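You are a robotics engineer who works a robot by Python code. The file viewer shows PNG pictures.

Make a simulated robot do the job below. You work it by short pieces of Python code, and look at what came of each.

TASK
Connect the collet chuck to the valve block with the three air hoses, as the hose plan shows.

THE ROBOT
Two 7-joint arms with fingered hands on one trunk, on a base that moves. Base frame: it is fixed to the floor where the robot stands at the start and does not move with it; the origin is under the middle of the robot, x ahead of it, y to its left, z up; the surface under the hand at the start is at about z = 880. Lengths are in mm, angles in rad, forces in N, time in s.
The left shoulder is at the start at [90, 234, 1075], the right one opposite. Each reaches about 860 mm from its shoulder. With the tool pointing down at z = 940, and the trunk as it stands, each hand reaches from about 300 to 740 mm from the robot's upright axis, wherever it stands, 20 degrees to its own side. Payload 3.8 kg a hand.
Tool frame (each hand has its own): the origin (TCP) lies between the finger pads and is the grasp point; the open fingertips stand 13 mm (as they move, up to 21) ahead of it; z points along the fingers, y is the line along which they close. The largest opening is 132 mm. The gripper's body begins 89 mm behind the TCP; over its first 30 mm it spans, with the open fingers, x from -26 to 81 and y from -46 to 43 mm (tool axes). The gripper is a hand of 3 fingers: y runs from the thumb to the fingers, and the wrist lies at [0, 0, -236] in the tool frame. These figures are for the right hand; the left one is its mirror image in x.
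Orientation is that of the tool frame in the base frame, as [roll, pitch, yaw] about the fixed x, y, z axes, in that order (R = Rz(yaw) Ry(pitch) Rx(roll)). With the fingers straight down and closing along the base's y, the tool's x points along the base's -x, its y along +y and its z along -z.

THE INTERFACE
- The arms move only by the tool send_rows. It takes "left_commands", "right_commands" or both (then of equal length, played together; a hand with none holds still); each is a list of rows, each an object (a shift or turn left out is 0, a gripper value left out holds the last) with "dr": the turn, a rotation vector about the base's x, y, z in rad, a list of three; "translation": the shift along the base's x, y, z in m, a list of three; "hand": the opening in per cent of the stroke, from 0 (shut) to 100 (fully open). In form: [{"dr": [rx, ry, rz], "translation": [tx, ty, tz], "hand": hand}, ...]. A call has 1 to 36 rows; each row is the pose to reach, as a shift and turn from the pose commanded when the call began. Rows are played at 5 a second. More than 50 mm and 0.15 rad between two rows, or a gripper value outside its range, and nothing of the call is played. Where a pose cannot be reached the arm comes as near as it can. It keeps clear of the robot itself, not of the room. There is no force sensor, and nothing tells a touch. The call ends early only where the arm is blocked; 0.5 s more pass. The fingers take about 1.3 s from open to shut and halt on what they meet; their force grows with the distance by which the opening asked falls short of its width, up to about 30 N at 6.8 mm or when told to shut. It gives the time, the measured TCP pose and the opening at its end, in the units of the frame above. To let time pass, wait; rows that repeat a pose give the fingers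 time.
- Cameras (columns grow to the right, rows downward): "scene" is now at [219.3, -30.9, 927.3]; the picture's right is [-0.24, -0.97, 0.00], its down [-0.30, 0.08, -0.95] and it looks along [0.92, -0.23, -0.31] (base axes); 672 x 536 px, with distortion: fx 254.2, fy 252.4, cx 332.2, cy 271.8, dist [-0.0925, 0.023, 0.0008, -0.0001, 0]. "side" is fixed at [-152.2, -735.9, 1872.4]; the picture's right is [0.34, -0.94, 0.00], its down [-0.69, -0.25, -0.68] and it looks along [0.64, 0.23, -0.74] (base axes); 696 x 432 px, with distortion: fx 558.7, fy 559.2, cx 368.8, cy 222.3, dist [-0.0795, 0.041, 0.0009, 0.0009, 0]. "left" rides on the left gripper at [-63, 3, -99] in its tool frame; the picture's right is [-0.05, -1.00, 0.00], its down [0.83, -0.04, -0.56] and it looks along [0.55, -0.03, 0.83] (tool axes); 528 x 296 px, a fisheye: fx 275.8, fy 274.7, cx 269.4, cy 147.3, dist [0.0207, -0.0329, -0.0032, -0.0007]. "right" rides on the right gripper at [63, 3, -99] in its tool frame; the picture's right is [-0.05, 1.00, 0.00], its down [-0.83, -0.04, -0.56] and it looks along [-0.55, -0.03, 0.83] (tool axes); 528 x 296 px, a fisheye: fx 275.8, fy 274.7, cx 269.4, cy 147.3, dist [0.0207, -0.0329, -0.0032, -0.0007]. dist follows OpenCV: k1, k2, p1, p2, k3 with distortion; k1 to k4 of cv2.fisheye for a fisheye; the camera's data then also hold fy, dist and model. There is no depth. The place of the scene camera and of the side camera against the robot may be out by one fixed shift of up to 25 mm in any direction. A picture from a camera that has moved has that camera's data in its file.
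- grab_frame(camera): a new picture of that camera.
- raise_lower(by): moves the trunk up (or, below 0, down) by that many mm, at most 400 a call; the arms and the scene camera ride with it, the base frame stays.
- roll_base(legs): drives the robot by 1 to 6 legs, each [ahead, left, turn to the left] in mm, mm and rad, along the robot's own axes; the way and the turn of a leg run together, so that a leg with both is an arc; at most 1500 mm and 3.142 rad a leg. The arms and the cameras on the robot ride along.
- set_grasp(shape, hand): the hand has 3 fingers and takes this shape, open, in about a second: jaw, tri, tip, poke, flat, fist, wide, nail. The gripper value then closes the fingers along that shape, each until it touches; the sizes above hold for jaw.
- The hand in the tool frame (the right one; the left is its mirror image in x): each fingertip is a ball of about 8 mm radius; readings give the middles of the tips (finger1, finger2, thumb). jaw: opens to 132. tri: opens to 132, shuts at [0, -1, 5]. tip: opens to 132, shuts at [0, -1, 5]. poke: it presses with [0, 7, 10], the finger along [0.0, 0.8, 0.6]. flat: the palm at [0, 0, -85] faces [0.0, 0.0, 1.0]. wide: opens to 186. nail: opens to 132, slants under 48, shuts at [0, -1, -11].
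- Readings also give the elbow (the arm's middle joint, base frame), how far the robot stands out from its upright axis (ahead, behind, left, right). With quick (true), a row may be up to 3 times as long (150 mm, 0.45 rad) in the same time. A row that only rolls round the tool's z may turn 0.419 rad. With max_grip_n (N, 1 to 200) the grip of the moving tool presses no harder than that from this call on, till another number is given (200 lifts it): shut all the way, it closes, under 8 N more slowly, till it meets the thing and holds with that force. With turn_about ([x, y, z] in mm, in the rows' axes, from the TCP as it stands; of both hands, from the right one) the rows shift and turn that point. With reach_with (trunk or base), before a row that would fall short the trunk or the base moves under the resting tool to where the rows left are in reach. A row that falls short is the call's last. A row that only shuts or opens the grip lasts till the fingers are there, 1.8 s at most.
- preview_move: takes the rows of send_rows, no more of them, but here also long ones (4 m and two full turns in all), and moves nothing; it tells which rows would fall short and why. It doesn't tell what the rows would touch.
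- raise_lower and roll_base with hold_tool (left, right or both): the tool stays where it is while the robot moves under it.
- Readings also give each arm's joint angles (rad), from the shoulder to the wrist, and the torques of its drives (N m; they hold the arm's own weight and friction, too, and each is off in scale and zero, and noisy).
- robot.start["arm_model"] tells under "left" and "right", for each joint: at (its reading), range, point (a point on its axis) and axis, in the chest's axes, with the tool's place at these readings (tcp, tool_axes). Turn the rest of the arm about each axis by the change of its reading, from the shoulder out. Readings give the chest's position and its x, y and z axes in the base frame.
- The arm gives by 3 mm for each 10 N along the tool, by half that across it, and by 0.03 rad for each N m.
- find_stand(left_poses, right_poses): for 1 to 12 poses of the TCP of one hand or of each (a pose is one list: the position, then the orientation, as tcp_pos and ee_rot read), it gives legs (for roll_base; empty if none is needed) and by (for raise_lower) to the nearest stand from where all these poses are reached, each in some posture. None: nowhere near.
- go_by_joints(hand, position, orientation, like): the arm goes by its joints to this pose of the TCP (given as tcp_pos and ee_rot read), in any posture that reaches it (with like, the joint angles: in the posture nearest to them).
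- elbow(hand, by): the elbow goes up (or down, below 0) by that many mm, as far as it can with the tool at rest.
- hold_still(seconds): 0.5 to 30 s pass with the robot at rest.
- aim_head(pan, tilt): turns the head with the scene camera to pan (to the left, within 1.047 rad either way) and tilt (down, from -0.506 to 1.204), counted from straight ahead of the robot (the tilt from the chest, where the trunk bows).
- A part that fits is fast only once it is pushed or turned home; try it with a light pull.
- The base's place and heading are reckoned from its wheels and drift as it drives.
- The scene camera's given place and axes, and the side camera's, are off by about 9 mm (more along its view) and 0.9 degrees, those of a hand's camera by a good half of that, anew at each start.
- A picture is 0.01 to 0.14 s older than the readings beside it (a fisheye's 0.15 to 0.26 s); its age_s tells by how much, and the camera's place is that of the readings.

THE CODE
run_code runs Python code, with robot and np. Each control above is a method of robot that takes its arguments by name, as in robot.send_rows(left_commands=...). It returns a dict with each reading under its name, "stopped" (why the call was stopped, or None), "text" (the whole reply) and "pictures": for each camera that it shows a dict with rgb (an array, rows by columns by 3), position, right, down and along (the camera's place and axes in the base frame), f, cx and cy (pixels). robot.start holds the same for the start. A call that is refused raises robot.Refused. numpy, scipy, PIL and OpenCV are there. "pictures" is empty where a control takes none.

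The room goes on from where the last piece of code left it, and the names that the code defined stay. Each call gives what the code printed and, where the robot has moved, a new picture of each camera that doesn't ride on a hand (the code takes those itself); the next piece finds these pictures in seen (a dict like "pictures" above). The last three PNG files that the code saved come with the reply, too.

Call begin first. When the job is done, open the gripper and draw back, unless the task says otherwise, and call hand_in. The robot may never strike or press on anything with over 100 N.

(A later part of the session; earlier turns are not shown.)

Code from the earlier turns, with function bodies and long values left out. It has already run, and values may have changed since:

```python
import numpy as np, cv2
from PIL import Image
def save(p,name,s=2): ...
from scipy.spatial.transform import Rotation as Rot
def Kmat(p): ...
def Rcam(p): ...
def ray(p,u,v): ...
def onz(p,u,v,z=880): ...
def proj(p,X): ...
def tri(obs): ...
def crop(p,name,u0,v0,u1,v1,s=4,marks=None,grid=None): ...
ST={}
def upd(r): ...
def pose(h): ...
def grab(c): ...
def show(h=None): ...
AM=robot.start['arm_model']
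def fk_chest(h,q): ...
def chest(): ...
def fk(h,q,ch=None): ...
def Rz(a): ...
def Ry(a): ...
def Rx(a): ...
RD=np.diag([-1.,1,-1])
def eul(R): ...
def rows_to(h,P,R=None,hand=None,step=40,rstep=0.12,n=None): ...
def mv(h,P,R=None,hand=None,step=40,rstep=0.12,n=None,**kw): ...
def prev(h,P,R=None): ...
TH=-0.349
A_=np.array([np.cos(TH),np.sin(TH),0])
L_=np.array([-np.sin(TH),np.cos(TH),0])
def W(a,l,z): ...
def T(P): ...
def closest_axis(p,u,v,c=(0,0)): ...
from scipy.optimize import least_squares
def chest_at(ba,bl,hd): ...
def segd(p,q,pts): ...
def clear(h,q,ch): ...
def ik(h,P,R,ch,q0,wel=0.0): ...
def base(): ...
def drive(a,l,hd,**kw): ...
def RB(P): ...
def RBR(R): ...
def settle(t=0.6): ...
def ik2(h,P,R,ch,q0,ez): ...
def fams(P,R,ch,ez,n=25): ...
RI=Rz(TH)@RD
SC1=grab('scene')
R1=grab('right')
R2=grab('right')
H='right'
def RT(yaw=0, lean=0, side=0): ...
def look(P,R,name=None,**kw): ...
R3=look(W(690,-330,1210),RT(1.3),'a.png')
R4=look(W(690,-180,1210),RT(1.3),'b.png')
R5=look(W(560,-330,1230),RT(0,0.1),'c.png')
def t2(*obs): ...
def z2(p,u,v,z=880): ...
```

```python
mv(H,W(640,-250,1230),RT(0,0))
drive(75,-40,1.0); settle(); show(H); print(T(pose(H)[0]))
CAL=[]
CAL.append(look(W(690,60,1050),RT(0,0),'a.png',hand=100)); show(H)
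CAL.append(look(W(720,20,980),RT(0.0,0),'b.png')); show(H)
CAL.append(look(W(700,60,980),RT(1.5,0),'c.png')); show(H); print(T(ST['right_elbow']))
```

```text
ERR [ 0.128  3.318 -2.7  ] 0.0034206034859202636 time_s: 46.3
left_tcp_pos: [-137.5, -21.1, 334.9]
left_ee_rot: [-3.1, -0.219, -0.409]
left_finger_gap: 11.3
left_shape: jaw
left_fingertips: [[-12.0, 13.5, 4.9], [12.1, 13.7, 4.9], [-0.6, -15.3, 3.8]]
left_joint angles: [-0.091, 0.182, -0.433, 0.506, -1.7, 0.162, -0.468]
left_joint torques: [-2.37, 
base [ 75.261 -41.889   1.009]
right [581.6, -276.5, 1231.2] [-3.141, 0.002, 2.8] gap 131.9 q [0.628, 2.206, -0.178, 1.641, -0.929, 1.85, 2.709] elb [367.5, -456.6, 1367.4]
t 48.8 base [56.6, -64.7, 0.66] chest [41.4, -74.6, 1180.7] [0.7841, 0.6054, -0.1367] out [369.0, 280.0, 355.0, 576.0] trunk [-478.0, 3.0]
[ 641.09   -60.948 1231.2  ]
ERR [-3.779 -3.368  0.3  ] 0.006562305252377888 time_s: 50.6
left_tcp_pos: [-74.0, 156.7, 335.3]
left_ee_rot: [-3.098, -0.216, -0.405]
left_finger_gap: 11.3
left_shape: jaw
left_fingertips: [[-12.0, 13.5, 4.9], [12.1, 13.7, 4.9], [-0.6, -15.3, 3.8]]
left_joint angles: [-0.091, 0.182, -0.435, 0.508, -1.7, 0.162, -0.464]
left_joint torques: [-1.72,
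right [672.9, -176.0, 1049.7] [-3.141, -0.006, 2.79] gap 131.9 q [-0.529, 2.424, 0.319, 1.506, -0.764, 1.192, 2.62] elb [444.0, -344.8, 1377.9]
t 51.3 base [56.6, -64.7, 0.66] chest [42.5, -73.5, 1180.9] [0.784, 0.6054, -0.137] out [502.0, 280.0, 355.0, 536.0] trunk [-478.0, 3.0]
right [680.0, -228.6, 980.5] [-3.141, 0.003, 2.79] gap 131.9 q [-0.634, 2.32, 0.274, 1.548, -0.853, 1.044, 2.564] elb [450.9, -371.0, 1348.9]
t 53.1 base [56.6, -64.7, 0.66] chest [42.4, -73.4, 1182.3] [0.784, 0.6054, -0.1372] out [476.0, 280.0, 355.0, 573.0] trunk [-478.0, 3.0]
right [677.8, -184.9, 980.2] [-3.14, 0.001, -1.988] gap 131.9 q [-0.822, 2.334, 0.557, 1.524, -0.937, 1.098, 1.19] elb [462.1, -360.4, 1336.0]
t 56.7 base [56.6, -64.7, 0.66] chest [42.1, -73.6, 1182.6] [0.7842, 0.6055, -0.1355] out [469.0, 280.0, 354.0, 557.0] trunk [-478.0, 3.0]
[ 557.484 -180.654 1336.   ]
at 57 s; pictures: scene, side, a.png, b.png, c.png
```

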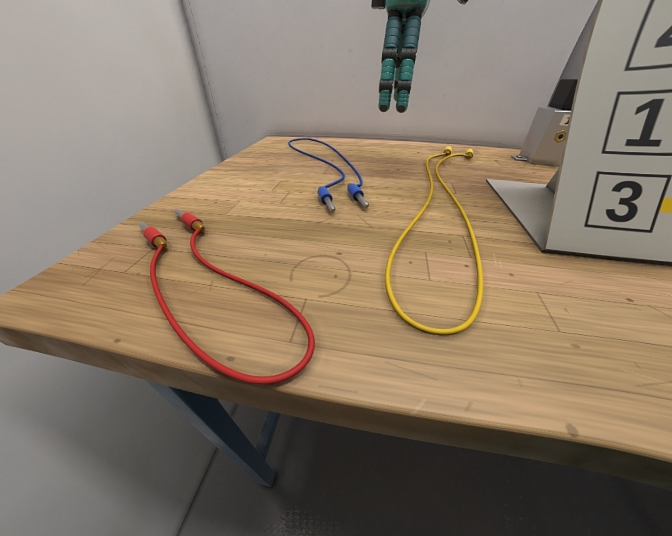

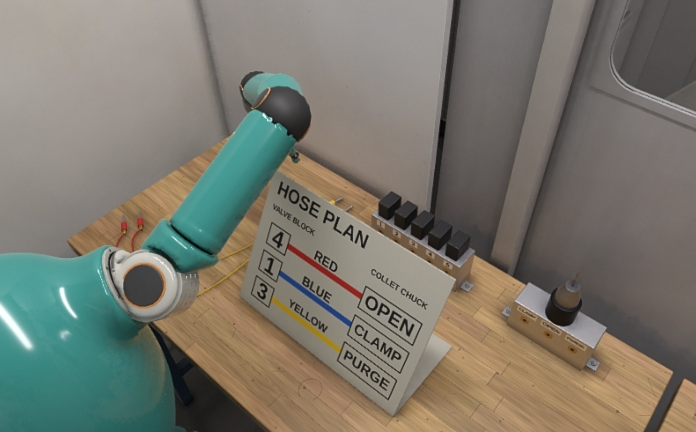

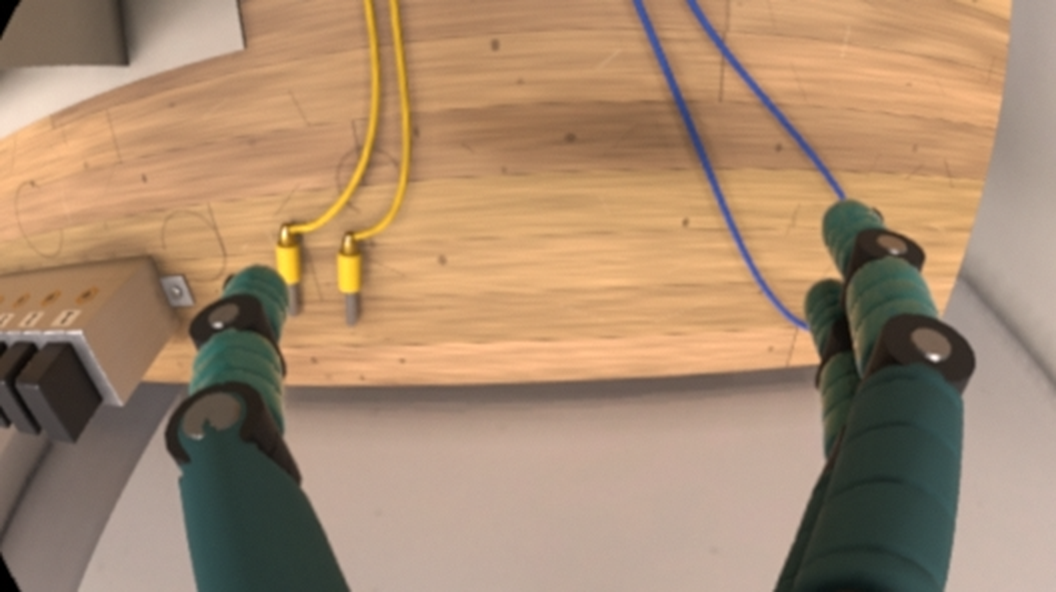

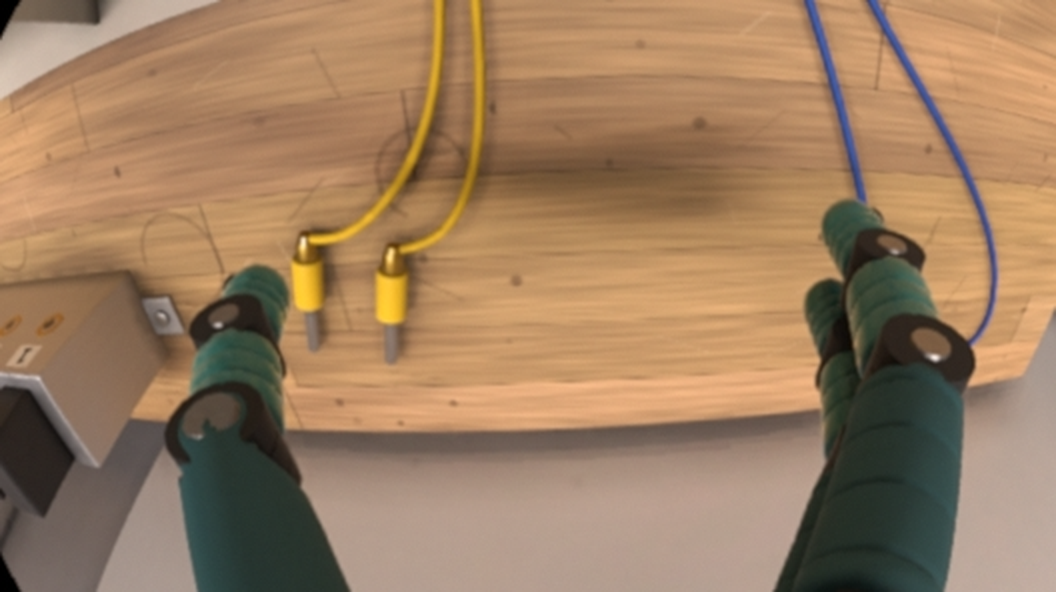

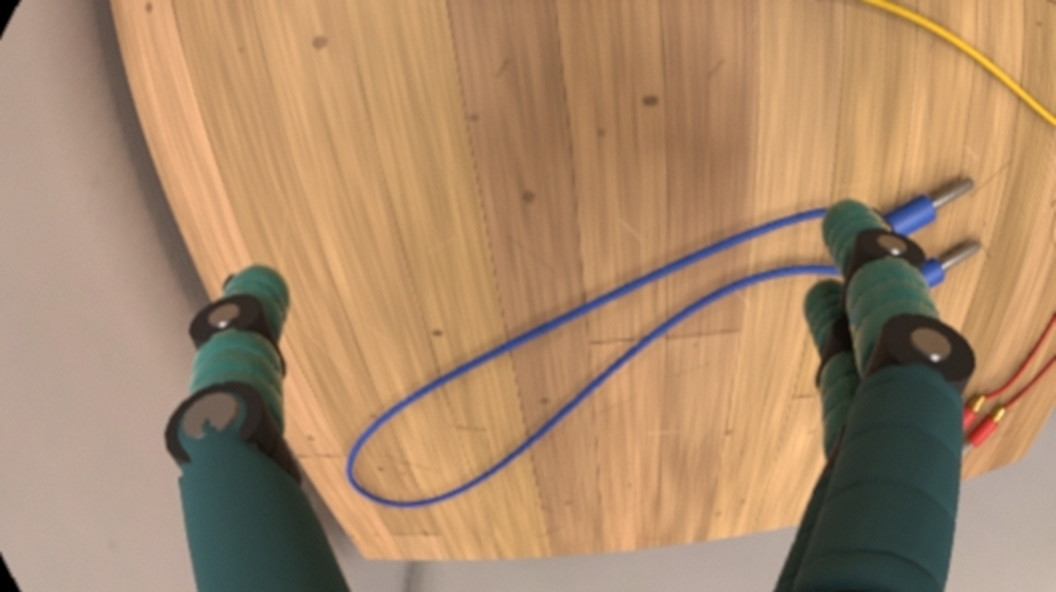

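```python
import io,contextlib
def mv(h,P,R=None,hand=None,step=40,rstep=0.12,n=None,**kw):
    rows=rows_to(h,P,R,hand,step,rstep,n)
    r=upd(robot.send_rows(**{h+'_commands':rows},**kw))
    p,Rn=pose(h); e=np.array(P)-p
    er=0 if R is None else np.linalg.norm(Rot.from_matrix(R@Rn.T).as_rotvec())
    if np.linalg.norm(e)>7 or er>0.03: print('ERR',e,er,[ (k,v) for k,v in r.items() if 'short' in k])
    return r
def st():
    p,R=pose(H); print('tcp',T(p).round(1),'rot',Rot.from_matrix(Rz(-TH)@R@RD.T).as_euler('xyz').round(3),'gap',ST['right_finger_gap'],'q',np.round(ST['right_joint angles'],2),'elb',T(ST['right_elbow']).round(),'clr',round(clear(H,ST['right_joint angles'],chest())))
SIGN=np.array([W(a,l,z) for l in np.linspace(-505,-78,45) for a,z in [(605,1142),(578,1090),(550,1040)]])
for P,R in[((690,70,960),RT(2.3,0)),((700,80,990),RT(3.0,0)),((680,80,1010),RT(2.2,0.3)),((700,60,1000),RT(1.0,-0.25)),((680,70,950),RT(0.6,0.2)),((700,70,940),RT(0.0,0.0,0.25))]:
    CAL.append(look(W(*P),R)); st()
Image.fromarray(np.vstack([np.hstack([CAL[i]['rgb'],CAL[i+1]['rgb']]) for i in(3,5,7)])).save('a.png')
```

```text
tcp [689.8  69.8 960.3] rot [0.003 0.    2.304] gap 131.9 q [-0.97  2.35  0.69  1.52 -0.99  1.08  0.44] elb [ 563. -166. 1323.] clr 122
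tcp [699.3  79.4 989.9] rot [0.002 0.    2.997] gap 131.9 q [-0.99  2.34  0.81  1.44 -1.01  1.19 -0.26] elb [ 567. -170. 1325.] clr 139
tcp [ 677.9   80.9 1010.9] rot [-0.005 -0.3    2.204] gap 131.9 q [-0.86  2.19  0.7   1.5  -0.76  1.12  0.34] elb [ 563. -218. 1319.] clr 136
tcp [702.3  60.1 999.7] rot [0.004 0.253 0.995] gap 131.9 q [-0.96  2.57  0.54  1.17 -0.68  1.4   1.49] elb [ 553. -103. 1332.] clr 159
tcp [680.8  69.1 949. ] rot [-0.003 -0.202  0.605] gap 131.9 q [-0.65  2.35  0.34  1.82 -1.19  0.76  2.39] elb [ 549. -183. 1353.] clr 103
tcp [699.4  69.6 939.1] rot [ 0.249  0.001 -0.001] gap 131.9 q [-0.79  2.27  0.4   1.63 -0.8   0.74  2.55] elb [ 564. -201. 1326.] clr 94
at 72 s; pictures: scene, side, a.png
```

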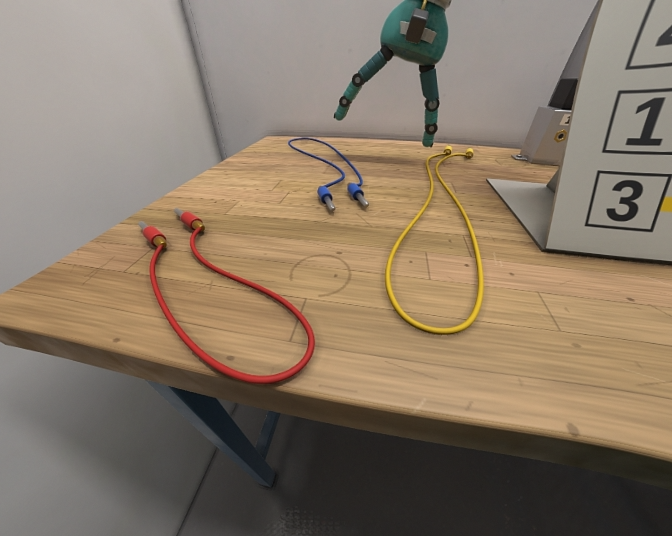

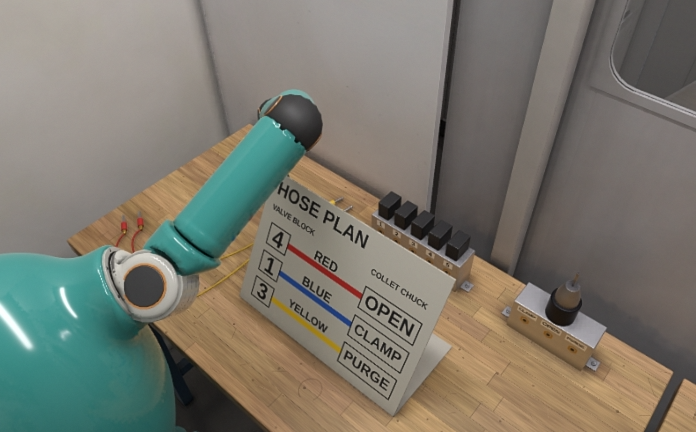

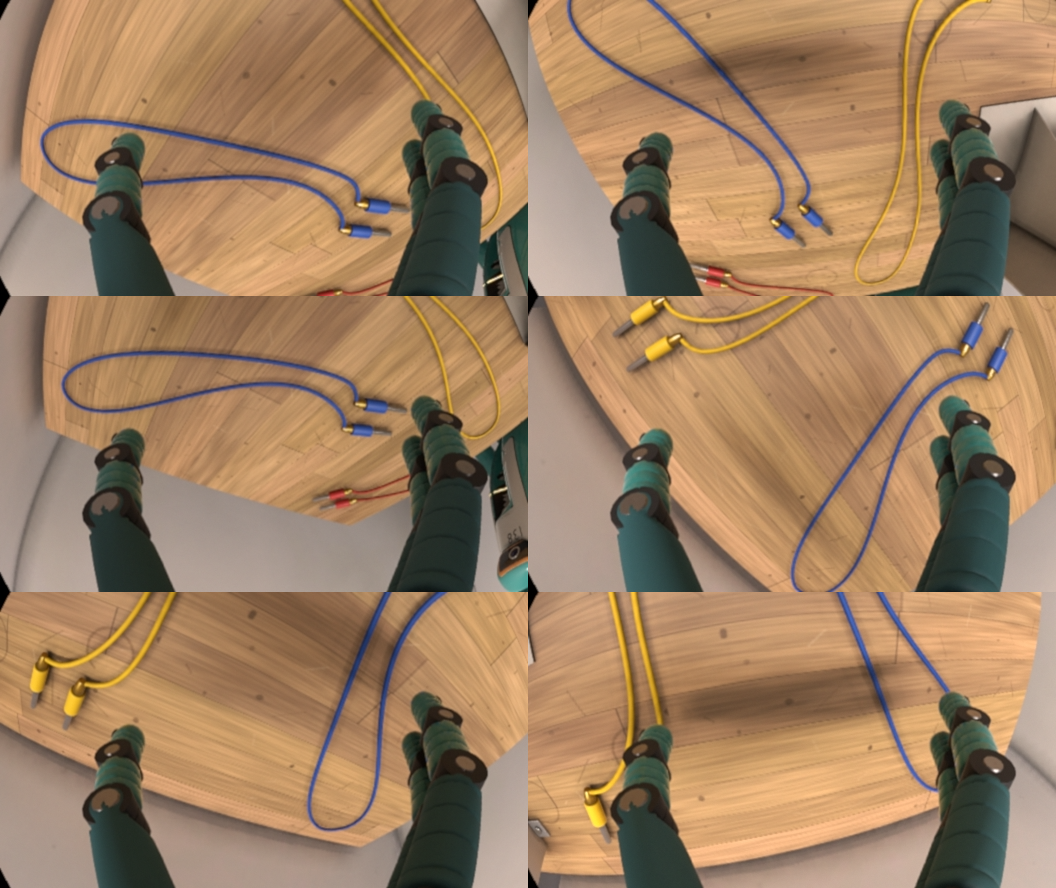

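```python
from scipy import ndimage as ndi
def camtool(p):
    return p['Rt'].T@(p['position']-p['tcp']), p['Rt'].T@Rcam(p)
cs=[camtool(p) for p in CAL]; C0=np.mean([c[0] for c in cs],0); RC0=Rot.from_matrix([c[1] for c in cs]).mean().as_matrix()
print(np.array([c[0] for c in cs]).std(0),C0)
CP=np.zeros(6)
def fix(p,cp=None):
    cp=CP if cp is None else cp
    q=dict(p); Rc=p['Rt']@RC0@Rot.from_rotvec(cp[3:]).as_matrix()
    q['position']=p['tcp']+p['Rt']@(C0+cp[:3]); q['right'],q['down'],q['along']=Rc.T; return q
def rect(p,c,ex,ey,hw,hh,res):
    xs=np.arange(-hw,hw+1e-6,res); ys=np.arange(-hh,hh+1e-6,res); X,Y=np.meshgrid(xs,ys)
    P=c+X[...,None]*ex+Y[...,None]*ey; uv=proj(p,P.reshape(-1,3)).reshape(X.shape+(2,)).astype(np.float32)
    return cv2.remap(p['rgb'],uv[...,0],uv[...,1],cv2.INTER_CUBIC),P,uv
def finddot(p,X,rad):
    im,P,uv=rect(p,X,A_,L_,rad+8,rad+8,0.25)
    if uv[...,0].min()<0 or uv[...,0].max()>527 or uv[...,1].min()<0 or uv[...,1].max()>295: return None
    f=im.astype(float)
    if ((f[...,0]<f[...,1]+5)|(f[...,2]<0.3*f[...,0])|(f[...,0]<60)).mean()>0.01: return None
    g=np.log(f.mean(2)+1); s=1.6/0.25
    hxx=ndi.gaussian_filter(g,s,order=(0,2));hyy=ndi.gaussian_filter(g,s,order=(2,0));hxy=ndi.gaussian_filter(g,s,order=(1,1))
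    lam=((hxx+hyy)/2-np.sqrt(((hxx-hyy)/2)**2+hxy**2))*s*s
    m=32; sub=lam[m:-m,m:-m]; i,j=np.unravel_index(sub.argmax(),sub.shape)
    if sub[i,j]<0.018: return None
    return uv[i+m,j+m]
seeds=[onz(fix(CAL[2]),u/2,v/2) for u,v in[(320,42),(650,101),(528,197),(437,333),(601,132),(474,118),(545,401),(727,433)]]+[onz(fix(CAL[1]),u/2,v/2) for u,v in[(117,171),(339,402),(453,403)]]
def bundle(views,seeds,cp,zt,rad):
    obs=[]
    for k,X in enumerate(seeds):
        for i,p in enumerate(views):
            uv=finddot(fix(p,cp),np.r_[X[:2],zt],rad)
            if uv is not None: obs.append((i,k,uv))
    n=len(views)
    def f(x):
        pts=x[7:7+2*len(seeds)].reshape(-1,2); dv=x[7+2*len(seeds):].reshape(n,6); vs=[]
        for i,p in enumerate(views):
            q=dict(p); q['tcp']=p['tcp']+dv[i,:3]; q['Rt']=Rot.from_rotvec(dv[i,3:]).as_matrix()@p['Rt']; vs.append(fix(q,x[:6]))
        r=[proj(vs[i],np.r_[pts[k],x[6]])[0]-uv for i,k,uv in obs]
        return np.r_[np.ravel(r)/0.3,(dv[:,:3]/0.4).ravel(),(dv[:,3:]/0.002).ravel(),x[:3]/6,x[3:6]/0.01,(pts-np.array(seeds)[:,:2]).ravel()/50]
    x0=np.r_[cp,zt,np.array(seeds)[:,:2].ravel(),np.zeros(6*n)]
    s=least_squares(f,x0,loss='soft_l1',f_scale=2,x_scale=np.r_[1,1,1,.003,.003,.003,1,np.ones(2*len(seeds)),np.tile([1,1,1,.003,.003,.003],n)])
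    r=s.fun[:2*len(obs)].reshape(-1,2)*0.3; cov=np.linalg.inv(s.jac.T@s.jac)
    print(len(obs),'cp',s.x[:3],s.x[3:6]*1000,'zt',s.x[6],'med res',np.median(np.linalg.norm(r,axis=1)),'max',np.abs(r).max(),'sd',np.sqrt(np.diag(cov))[:7])
    return s.x[:6],s.x[6],[np.r_[a,s.x[6]] for a in s.x[7:7+2*len(seeds)].reshape(-1,2)],s.x[7+2*len(seeds):].reshape(n,6),obs
cp,zt=np.zeros(6),880
for rad in(10,5,3):
    cp,zt,seeds,dv,obs=bundle(CAL,seeds,cp,zt,rad)
print(dv*[1,1,1,1000,1000,1000]); print(np.bincount([o[0] for o in obs]))
```

```text
[0.676 1.815 0.471] [ 62.087   3.177 -99.621]
47 cp [ 6.678 -2.059 -2.151] [-5.798 -0.051  1.792] zt 881.4004655073398 med res 0.11872662762214689 max 0.32336374087088876 sd [0.702 0.498 1.272 0.002 0.003 0.004 1.378]
54 cp [ 6.887 -2.081 -2.18 ] [-6.361 -0.031  1.883] zt 881.1427388621834 med res 0.1306837741936322 max 0.33732007389626517 sd [0.607 0.478 1.258 0.002 0.003 0.004 1.355]
55 cp [ 6.843 -1.999 -2.15 ] [-6.248 -0.472  2.104] zt 881.2374199380938 med res 0.1316487274032358 max 0.44257218480277066 sd [0.595 0.477 1.238 0.002 0.003 0.004 1.338]
[[-0.409 -0.154 -0.028 -0.653  1.361  0.24 ]
 [ 0.023 -0.471  0.054 -1.579 -0.852  0.251]
 [-0.814 -0.042 -0.264  0.522  1.988 -1.324]
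 [ 0.159  0.086 -0.002 -0.566 -0.743  0.315]
 [-0.181  0.15   0.262  0.271  0.873  1.546]
 [ 0.253 -0.321 -0.058 -1.033 -0.648 -0.619]
 [ 0.62  -0.243 -0.508 -0.293 -0.751  1.182]
 [ 0.016  0.432  0.124  1.667  0.299 -1.091]
 [ 0.191  0.677  0.379  0.472 -0.976 -0.344]]
[9 7 7 5 5 2 8 6 6]
at 72 s; pictures: none, as the robot has not moved
```

```python
for p in CAL+[R2,R3,R4,R5]:
    c,Rc=camtool(p); print(c.round(2),(Rot.from_matrix(RC0.T@Rc).as_rotvec()*1000).round(1),'world diff',(p['position']-p['tcp']-p['Rt']@np.array([63,3,-99])).round(1),p['age_s'])
for i in range(3):
    p=grab(H); print(p['tcp'],p['position'],camtool(p)[0],ST['time_s'],ST['chest position'])
r=robot.grab_frame(camera='right'); print(r['text']); print(r.keys())
```

```text
[ 62.45   3.35 -99.23] [-1.8  1.1 -0.3] world diff [0.6 0.1 0.2] 0.169
[  62.4     4.21 -100.19] [-0.9  1.5 -0. ] world diff [1.  0.9 1.2] 0.152
[ 62.36   3.55 -99.57] [-0.5 -1.1  1.1] world diff [-0.2  0.8  0.6] 0.167
[ 62.8    1.24 -99.2 ] [ 2.3 -0.3  0.9] world diff [1.6 0.8 0.2] 0.182
[  61.21    0.14 -100.1 ] [ 2.   1.3 -2.3] world diff [-0.2  3.4  1.1] 0.181
[ 61.39   1.65 -99.08] [-0.5  0.9  0.5] world diff [0.9 1.8 0.6] 0.179
[ 60.89   3.07 -99.62] [ 0.6 -0.8 -2.8] world diff [1.7 1.4 0.1] 0.161
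[ 62.62   5.26 -99.19] [-2.2 -1.4  1.9] world diff [-0.2  2.3  0.3] 0.16
[  62.66    6.13 -100.42] [ 0.8 -1.2  1. ] world diff [1.2 2.4 2.1] 0.175
[  62.02    3.36 -100.39] [ 2.  -2.5 -0.4] world diff [1.  0.  1.4] 0.177
[  60.2     3.89 -101.63] [-1.6 -0.8  0.1] world diff [0.9 2.8 2.6] 0.176
[  61.2     2.3  -100.48] [-0.4  0.7  1.5] world diff [1.6 1.1 1.5] 0.154
[ 61.58   3.14 -99.88] [-0.4 -0.3 -0.8] world diff [ 1.3 -0.3  1. ] 0.156
[ 681.  -173.8  939.1] [ 615.8 -170.  1038. ] [  62.657    6.133 -100.415] 72.2 [41.9, -72.9, 1179.5]
[ 681.  -173.8  939.1] [ 615.8 -170.  1038. ] [  62.657    6.133 -100.415] 72.2 [41.9, -72.9, 1179.5]
[ 681.  -173.8  939.1] [ 615.8 -170.  1038. ] [  62.657    6.133 -100.415] 72.2 [41.9, -72.9, 1179.5]
taken
dict_keys(['stopped', 'text', 'taken', 'pictures'])
at 72 s; pictures: none, as the robot has not moved
```

```python
C0=np.array([63,3,-99.])
def fromcam(p):
    q=dict(p); Rt=Rcam(p)@RC0.T; q['Rt']=Rt; q['tcp']=p['position']-Rt@C0; return q
def mixv(p,w=0.5):
    a=fromcam(p); q=dict(p); q['tcp']=w*a['tcp']+(1-w)*p['tcp']; q['Rt']=Rot.from_rotvec(w*Rot.from_matrix(a['Rt']@p['Rt'].T).as_rotvec()).as_matrix()@p['Rt']; return q
for w in(0,0.5,1):
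    V=[mixv(p,w) for p in CAL]
    c2,z_,s2,dv,obs=bundle(V,seeds,cp,zt,4)
    print(w,'rms dv',np.sqrt((dv**2).mean(0))*[1,1,1,1000,1000,1000])
```

```text
55 cp [ 6.142 -1.909 -2.646] [-6.787 -0.087  1.834] zt 880.8114723533117 med res 0.12759461848547804 max 0.32587473554434615 sd [0.597 0.478 1.243 0.002 0.003 0.004 1.352]
0 rms dv [0.405 0.349 0.25  0.965 1.04  0.912]
55 cp [ 5.626 -1.949 -3.139] [-4.47   1.303 -0.426] zt 881.5976365996208 med res 0.11178990419952733 max 0.5460317317103716 sd [0.579 0.469 1.18  0.002 0.003 0.004 1.301]
0.5 rms dv [0.28  0.328 0.164 0.857 0.688 0.618]
55 cp [ 5.139 -2.203 -3.582] [-2.475  3.373 -2.808] zt 882.7349533953073 med res 0.12890026725613962 max 0.43311039388179046 sd [0.579 0.556 1.171 0.002 0.003 0.004 1.337]
1 rms dv [0.378 0.575 0.223 0.9   0.678 0.664]
at 72 s; pictures: none, as the robot has not moved
```

```python
V=[mixv(p) for p in CAL]; cp,zt,seeds,dv,obs=bundle(V,seeds,cp,zt,4); CP=cp.copy(); ZT=881.0
def F(p): 
    q=fix(mixv(p)); return q
_grab=grab
def cam(): 
    p=F(_grab(H)); p['base']=base(); return p
def look(P,R,name=None,**kw):
    mv(H,P,R,**kw); settle(0.7); p=cam()
    if name: save(p,name)
    return p
def topview(p,a,l,z,hw=50,res=0.2,grid=10):
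    # picture: up = +a, left = +l
    im,P,uv=rect(p,W(a,l,z),-L_,-A_,hw,hw,res); im=im.copy()
    for k in range(int(np.ceil((l-hw)/grid))*grid,int(l+hw)+1,grid):
        x=int(round((l+hw-k)/res)); cv2.line(im,(x,0),(x,6),(0,0,0),1); cv2.putText(im,str(k),(x-12,17),0,.33,(0,0,0),1)
    for k in range(int(np.ceil((a-hw)/grid))*grid,int(a+hw)+1,grid):
        y=int(round((a+hw-k)/res)); cv2.line(im,(0,y),(6,y),(0,0,0),1); cv2.putText(im,str(k),(8,y+4),0,.33,(0,0,0),1)
    return im
def sv(ims,name='a.png',cols=None):
    cols=cols or len(ims); rows=[np.hstack(ims[i:i+cols]) for i in range(0,len(ims),cols)]
    Image.fromarray(np.vstack(rows)).save(name)
sv([topview(F(CAL[i]),780,-68,889) for i in(1,6,7)]+[topview(F(CAL[i]),530,130,889) for i in(3,4,6)],cols=3)
```

```text
55 cp [ 5.626 -1.949 -3.139] [-4.47   1.303 -0.426] zt 881.5976365996208 med res 0.11178990419952733 max 0.5460317317103716 sd [0.579 0.469 1.18  0.002 0.003 0.004 1.301]
at 72 s; pictures: a.png
```

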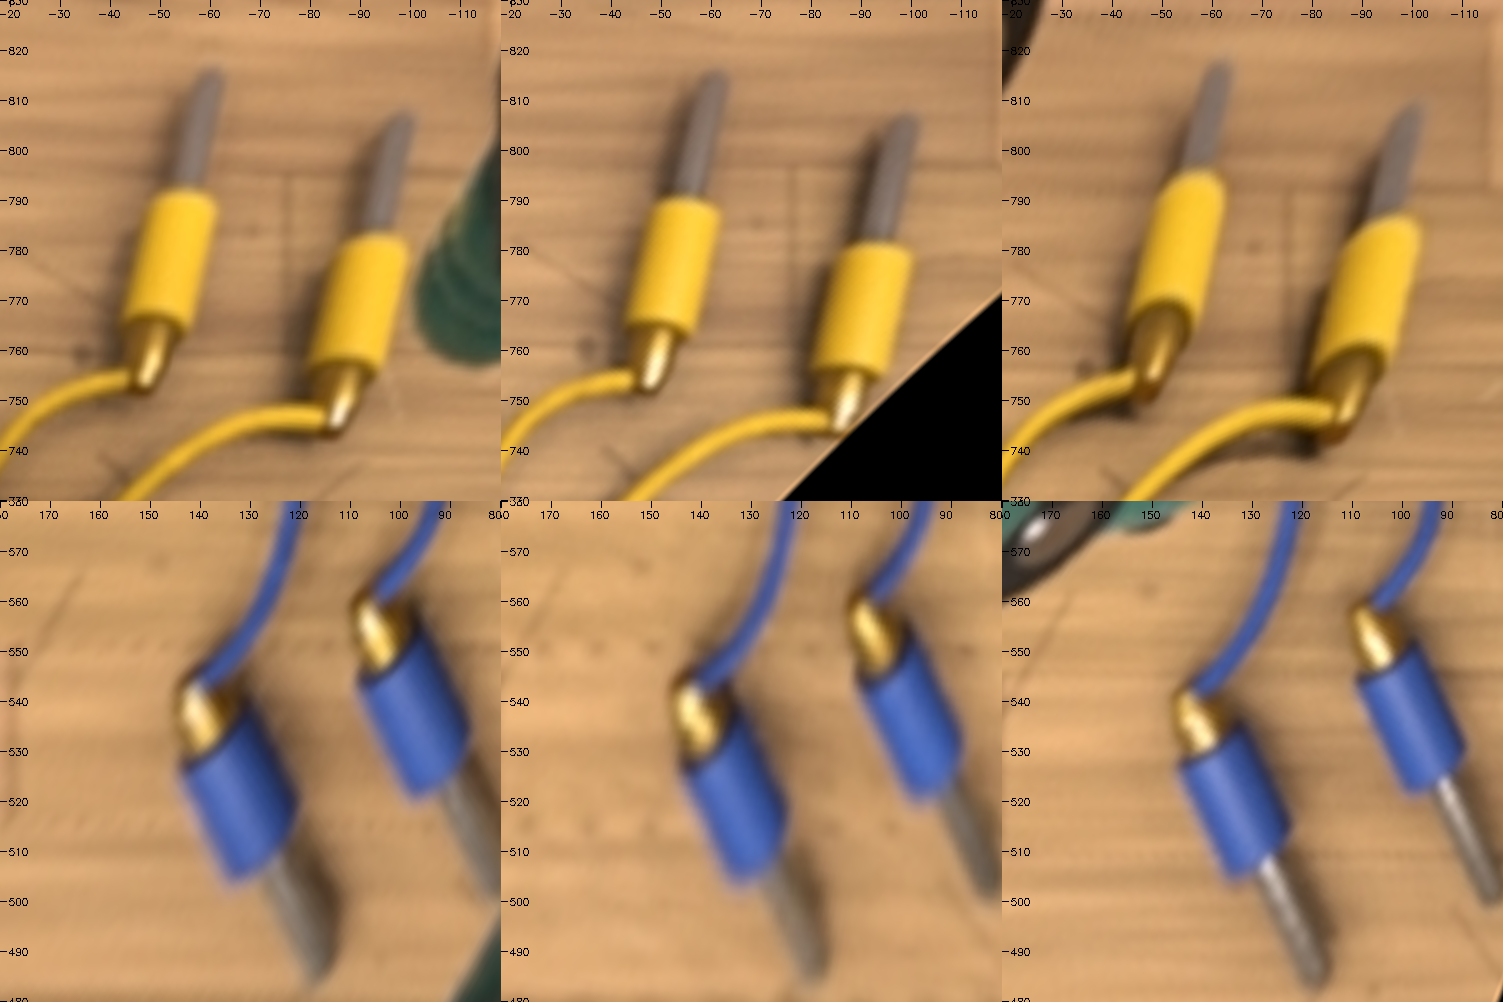

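```python
def grip(pct,n=1,**kw):
    r=upd(robot.send_rows(right_commands=[{'hand':pct}]*n,**kw)); return r
mv(H,W(640,90,1010),RT(1.0)); 
upd(robot.aim_head(pan=-0.75,tilt=0.05))
ims=[];ims2=[]
for sh in['jaw','tri','tip','nail']:
    upd(robot.set_grasp(shape=sh,hand='right'))
    for pct in(22,10):
        grip(pct); settle(0.6); print(sh,pct,ST['right_finger_gap'],ST['right_fingertips'])
    p=cam(); s=_grab('scene'); uv=proj(s,p['tcp'])[0].astype(int)
    ims.append(cv2.resize(p['rgb'][40:296,150:390],None,fx=1.5,fy=1.5,interpolation=cv2.INTER_CUBIC))
    ims2.append(cv2.resize(s['rgb'][uv[1]-130:uv[1]+30,uv[0]-45:uv[0]+45],None,fx=4,fy=4,interpolation=cv2.INTER_CUBIC))
sv(ims,'a.png'); sv(ims2,'b.png')
```

```text
jaw 22 29.7 [[11.7, 22.6, 5.0], [-11.5, 23.5, 5.2], [-0.4, -22.8, 4.2]]
jaw 10 14.2 [[12.0, 15.0, 5.0], [-11.5, 14.8, 4.9], [-0.7, -16.1, 4.3]]
tri 22 29.8 [[12.2, 22.3, 4.8], [-11.8, 21.7, 4.5], [0.2, -23.1, 3.7]]
tri 10 13.1 [[11.5, 13.5, 5.6], [-11.8, 13.9, 4.3], [0.1, -15.2, 3.7]]
tip 22 29.4 [[12.0, 22.8, 5.1], [-11.9, 21.9, 5.3], [0.4, -24.4, 3.5]]
tip 10 12.6 [[11.3, 14.6, 6.1], [-12.0, 14.5, 6.2], [-0.2, -15.6, 4.2]]
nail 22 31.0 [[12.1, 23.2, -11.0], [-11.8, 22.7, -11.3], [-0.1, -23.8, -11.8]]
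nail 10 13.5 [[12.9, 15.3, -10.6], [-11.7, 15.8, -10.7], [-0.1, -16.3, -11.8]]
at 99 s; pictures: scene, side, a.png, b.png
```

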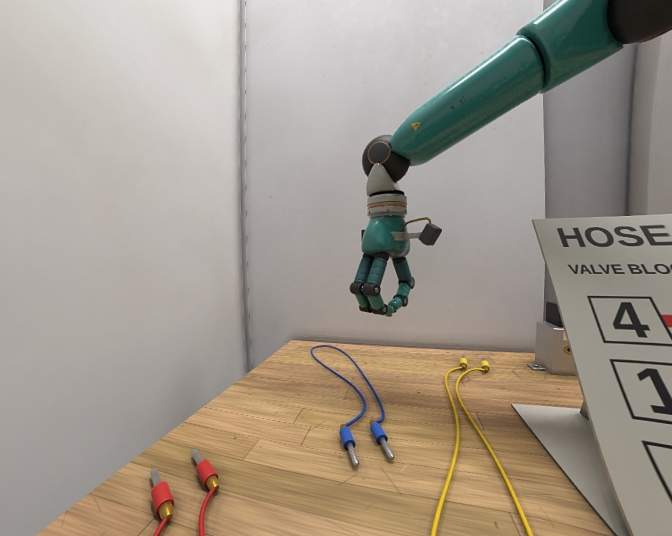

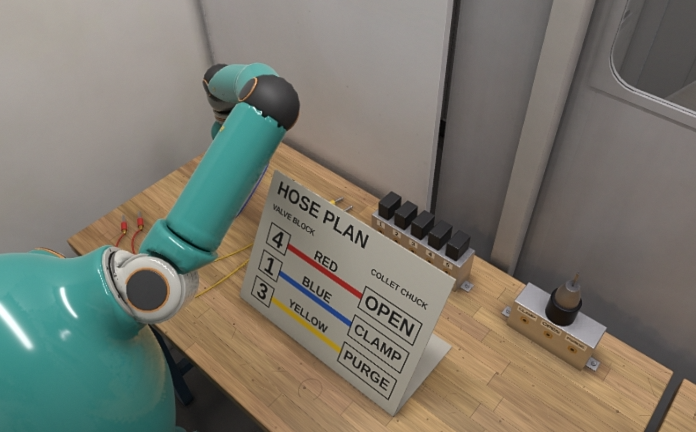

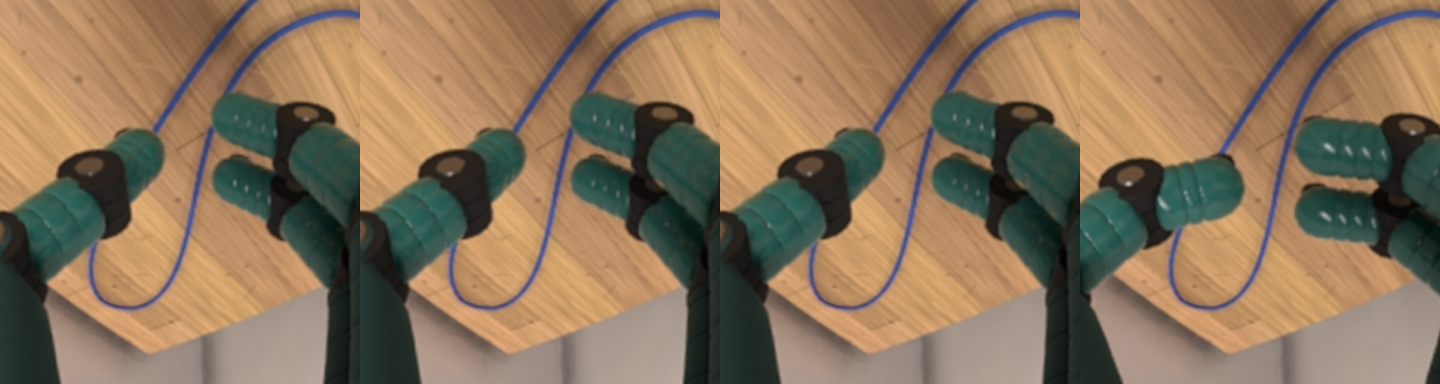

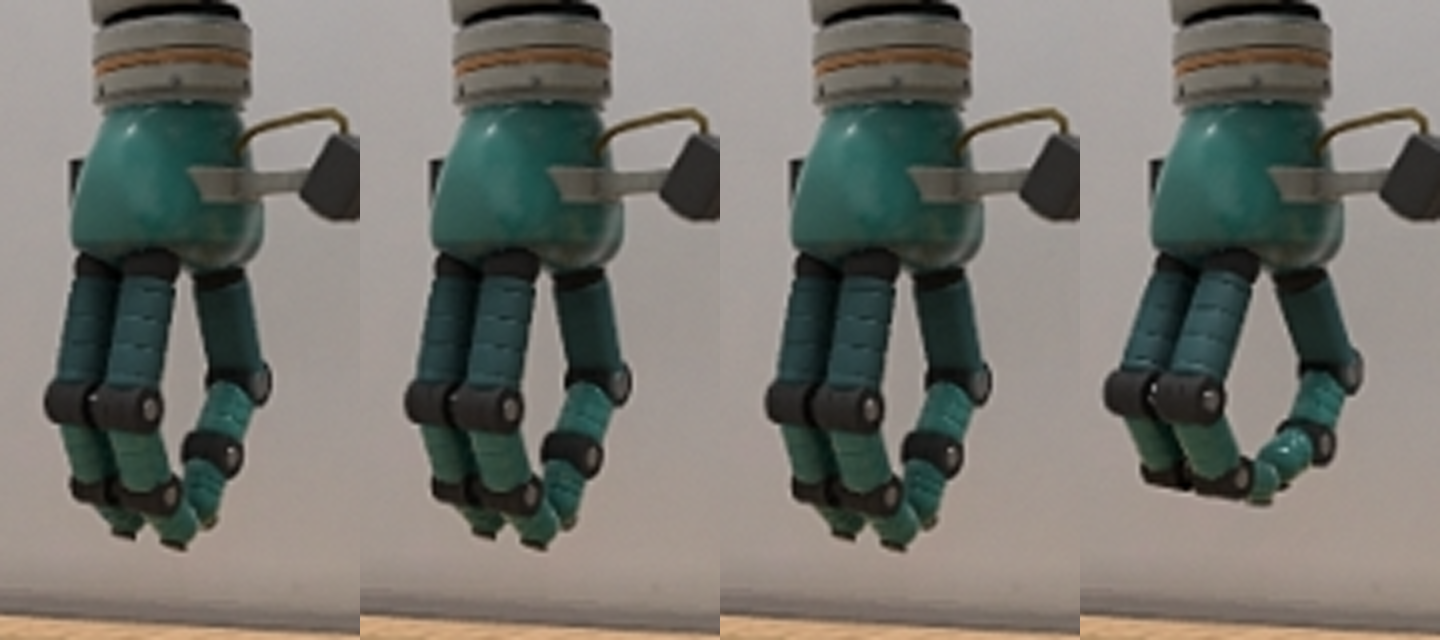

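```python
upd(robot.set_grasp(shape='jaw',hand='right')); grip(12)
mv(H,W(690,-10,1200),RT(0.0)); st()
drive(77,-300,1.0); settle(); st()
def plan_clr(P,R):
    q=np.array(ST['right_joint angles']); ch=chest(); p0,R0=pose(H); out=[]
    rv=Rot.from_matrix(R@R0.T).as_rotvec(); rg=np.array(AM[H]['range'])
    for s in np.linspace(0.1,1,10):
        Pt=p0+(P-p0)*s; Rt=Rot.from_rotvec(rv*s).as_matrix()@R0; q0=q.copy()
        def f(q):
            p,Rq,pts,_=fk(H,q,ch); return np.r_[p-Pt,200*Rot.from_matrix(Rq@Rt.T).as_rotvec(),0.02*(pts[3]-e0),0.5*(q-q0)]
        e0=fk(H,q0,ch)[2][3]
        q=least_squares(f,np.clip(q0,rg[:,0]+.002,rg[:,1]-.002),bounds=(rg[:,0],rg[:,1])).x; out.append(round(clear(H,q,ch)))
    print('clr',out,q.round(2))
mv(H,W(718,-315,1190),RT(0)); st(); plan_clr(W(715,-315,950),RT(0))
P1=look(W(718,-315,1090),RT(0),'a.png'); st()
```

```text
tcp [ 689.4  -10.6 1199.7] rot [-0.002  0.002  0.   ] gap 16.2 q [-0.06  2.18  0.38  1.41 -0.98  1.77  2.64] elb [ 531. -255. 1364.] clr 222
base [  70.81  -301.034    1.008]
tcp [ 687.4 -268.2 1200.3] rot [0.004 0.005 0.   ] gap 16.2 q [-0.06  2.18  0.38  1.42 -0.98  1.77  2.64] elb [ 531. -512. 1361.] clr 222
tcp [ 719.3 -317.3 1192.1] rot [0.001 0.005 0.   ] gap 16.2 q [ 0.08  2.04  0.32  1.36 -1.13  1.87  2.55] elb [ 540. -538. 1330.] clr 193
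clr [193, 195, 194, 187, 177, 164, 149, 133, 117, 103] [-0.2   2.06 -0.1   1.71 -1.11  1.09  2.6 ]
tcp [ 716.8 -313.5 1089.1] rot [-0.001 -0.005  0.   ] gap 16.2 q [ 0.02  1.77  0.38  1.6  -1.37  1.81  2.69] elb [ 566. -562. 1247.] clr 119
at 111 s; pictures: scene, side, a.png
```

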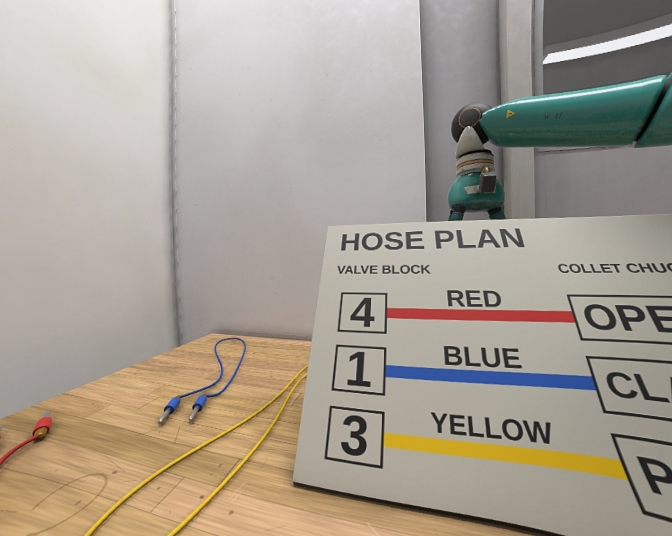

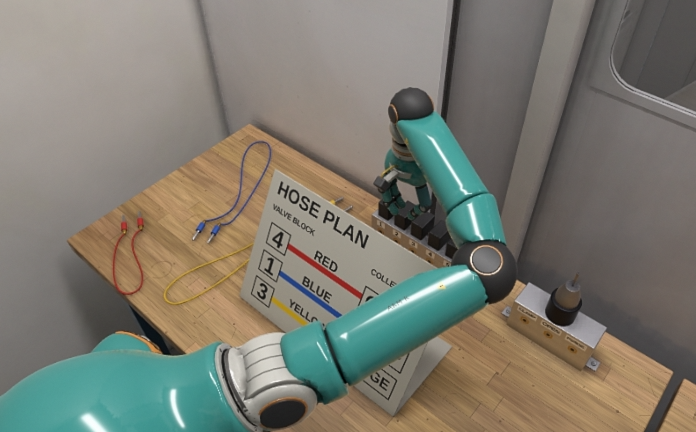

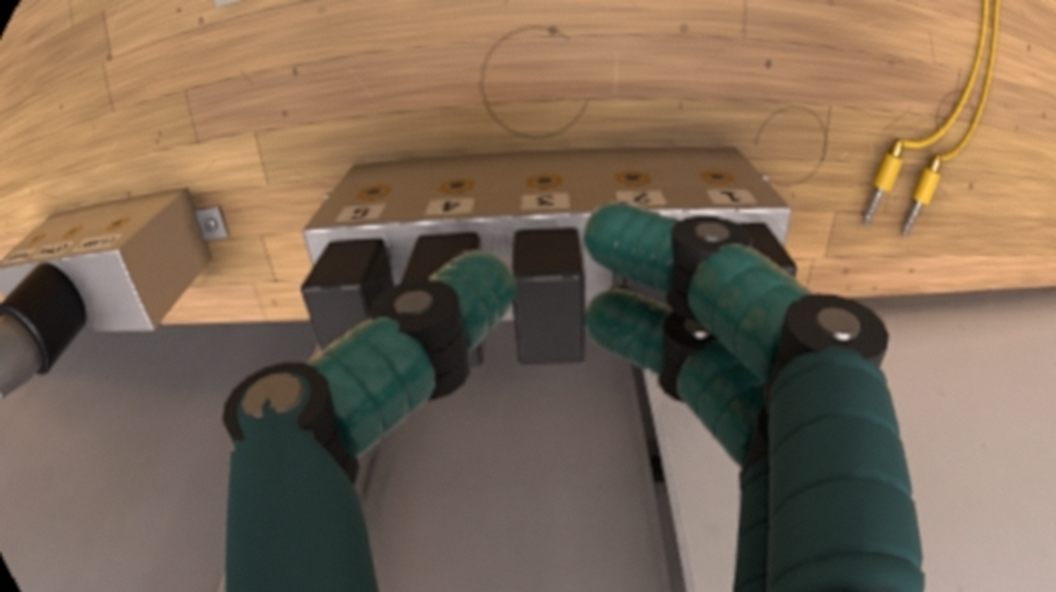

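```python
def elb(by):
    try: r=upd(robot.elbow(hand='right',by=by))
    except robot.Refused as e: print('elbow refused',e)
elb(150); st()
mv(H,W(716,-315,1040),RT(0)); st()
mv(H,W(714,-315,1000),RT(0)); st()
elb(80); st()
P2=look(W(714,-315,970),RT(0),'a.png'); st()
```

```text
tcp [ 716.8 -313.2 1089.1] rot [-0.001 -0.005  0.   ] gap 16.2 q [-0.78  1.89  1.03  1.56 -1.27  1.67  2.65] elb [ 551. -559. 1287.] clr 154
tcp [ 715.4 -319.2 1038.7] rot [-0.005  0.001  0.   ] gap 16.2 q [-0.83  1.87  0.94  1.62 -1.28  1.53  2.65] elb [ 551. -567. 1280.] clr 136
tcp [ 713.3 -313.9  999.8] rot [ 0.004 -0.004  0.001] gap 16.2 q [-0.86  1.88  0.86  1.66 -1.28  1.4   2.66] elb [ 551. -565. 1280.] clr 119
tcp [ 714.  -313.9 1001.8] rot [ 0.005 -0.001 -0.001] gap 16.2 q [-0.92  1.88  0.91  1.66 -1.28  1.39  2.66] elb [ 552. -563. 1281.] clr 120
tcp [ 711.8 -314.   967.8] rot [0.002 0.    0.   ] gap 16.2 q [-0.96  1.91  0.83  1.66 -1.27  1.27  2.66] elb [ 553. -557. 1284.] clr 103
at 117 s; pictures: scene, side, a.png
```

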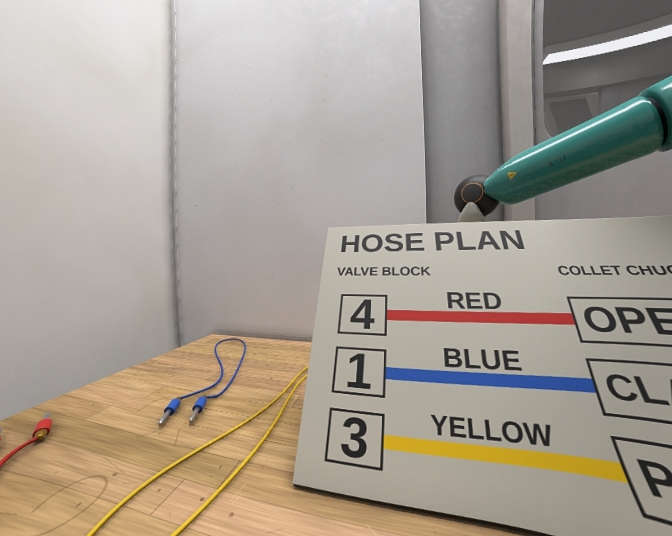

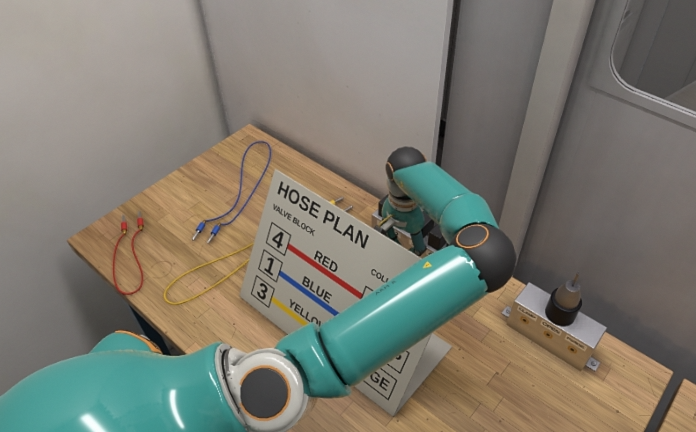

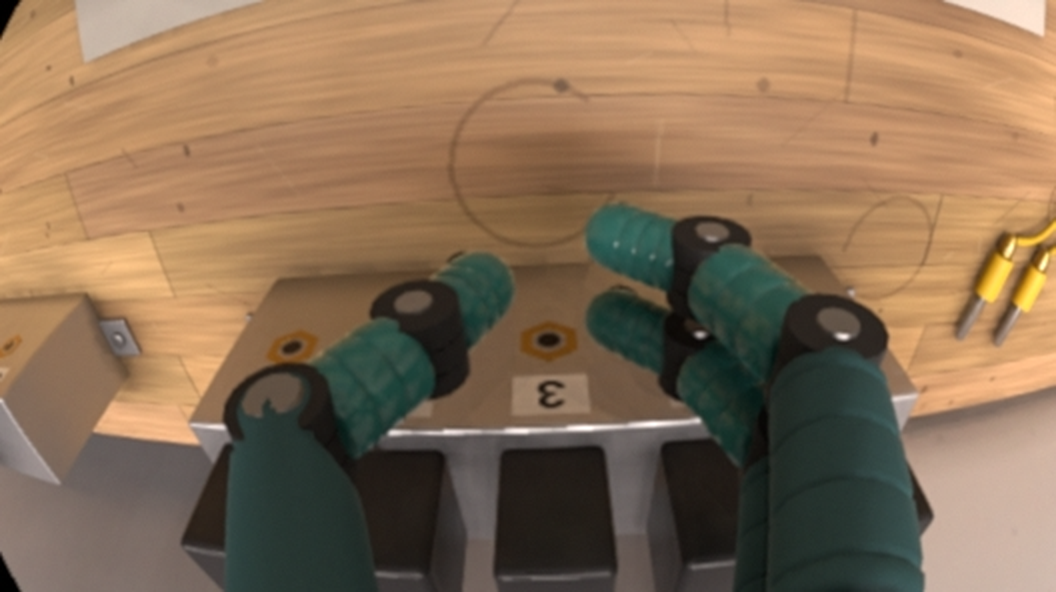

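```python
elb(80); st()
P3=look(W(712,-315,948),RT(0)); st()
P4=look(W(710,-340,933),RT(0)); st()
P5=look(W(710,-315,933),RT(0)); st()
crop(P5,'a.png',200,130,350,280,6,grid=10); save(P4,'b.png')
```

```text
tcp [ 711.8 -314.   967.8] rot [0.002 0.    0.   ] gap 16.2 q [-0.96  1.91  0.83  1.66 -1.27  1.27  2.66] elb [ 553. -557. 1284.] clr 103
tcp [ 715.  -314.9  948.4] rot [-0.001  0.001  0.   ] gap 16.2 q [-0.99  1.94  0.79  1.65 -1.25  1.2   2.65] elb [ 556. -548. 1281.] clr 94
tcp [ 709.5 -342.2  931.3] rot [-0.001  0.001  0.   ] gap 16.2 q [-0.99  1.86  0.77  1.7  -1.31  1.19  2.64] elb [ 548. -574. 1273.] clr 80
tcp [ 710.9 -315.4  935.4] rot [-0.001  0.001 -0.001] gap 16.2 q [-0.99  1.95  0.75  1.67 -1.25  1.15  2.66] elb [ 557. -548. 1283.] clr 86
at 121 s; pictures: scene, side, a.png, b.png
```

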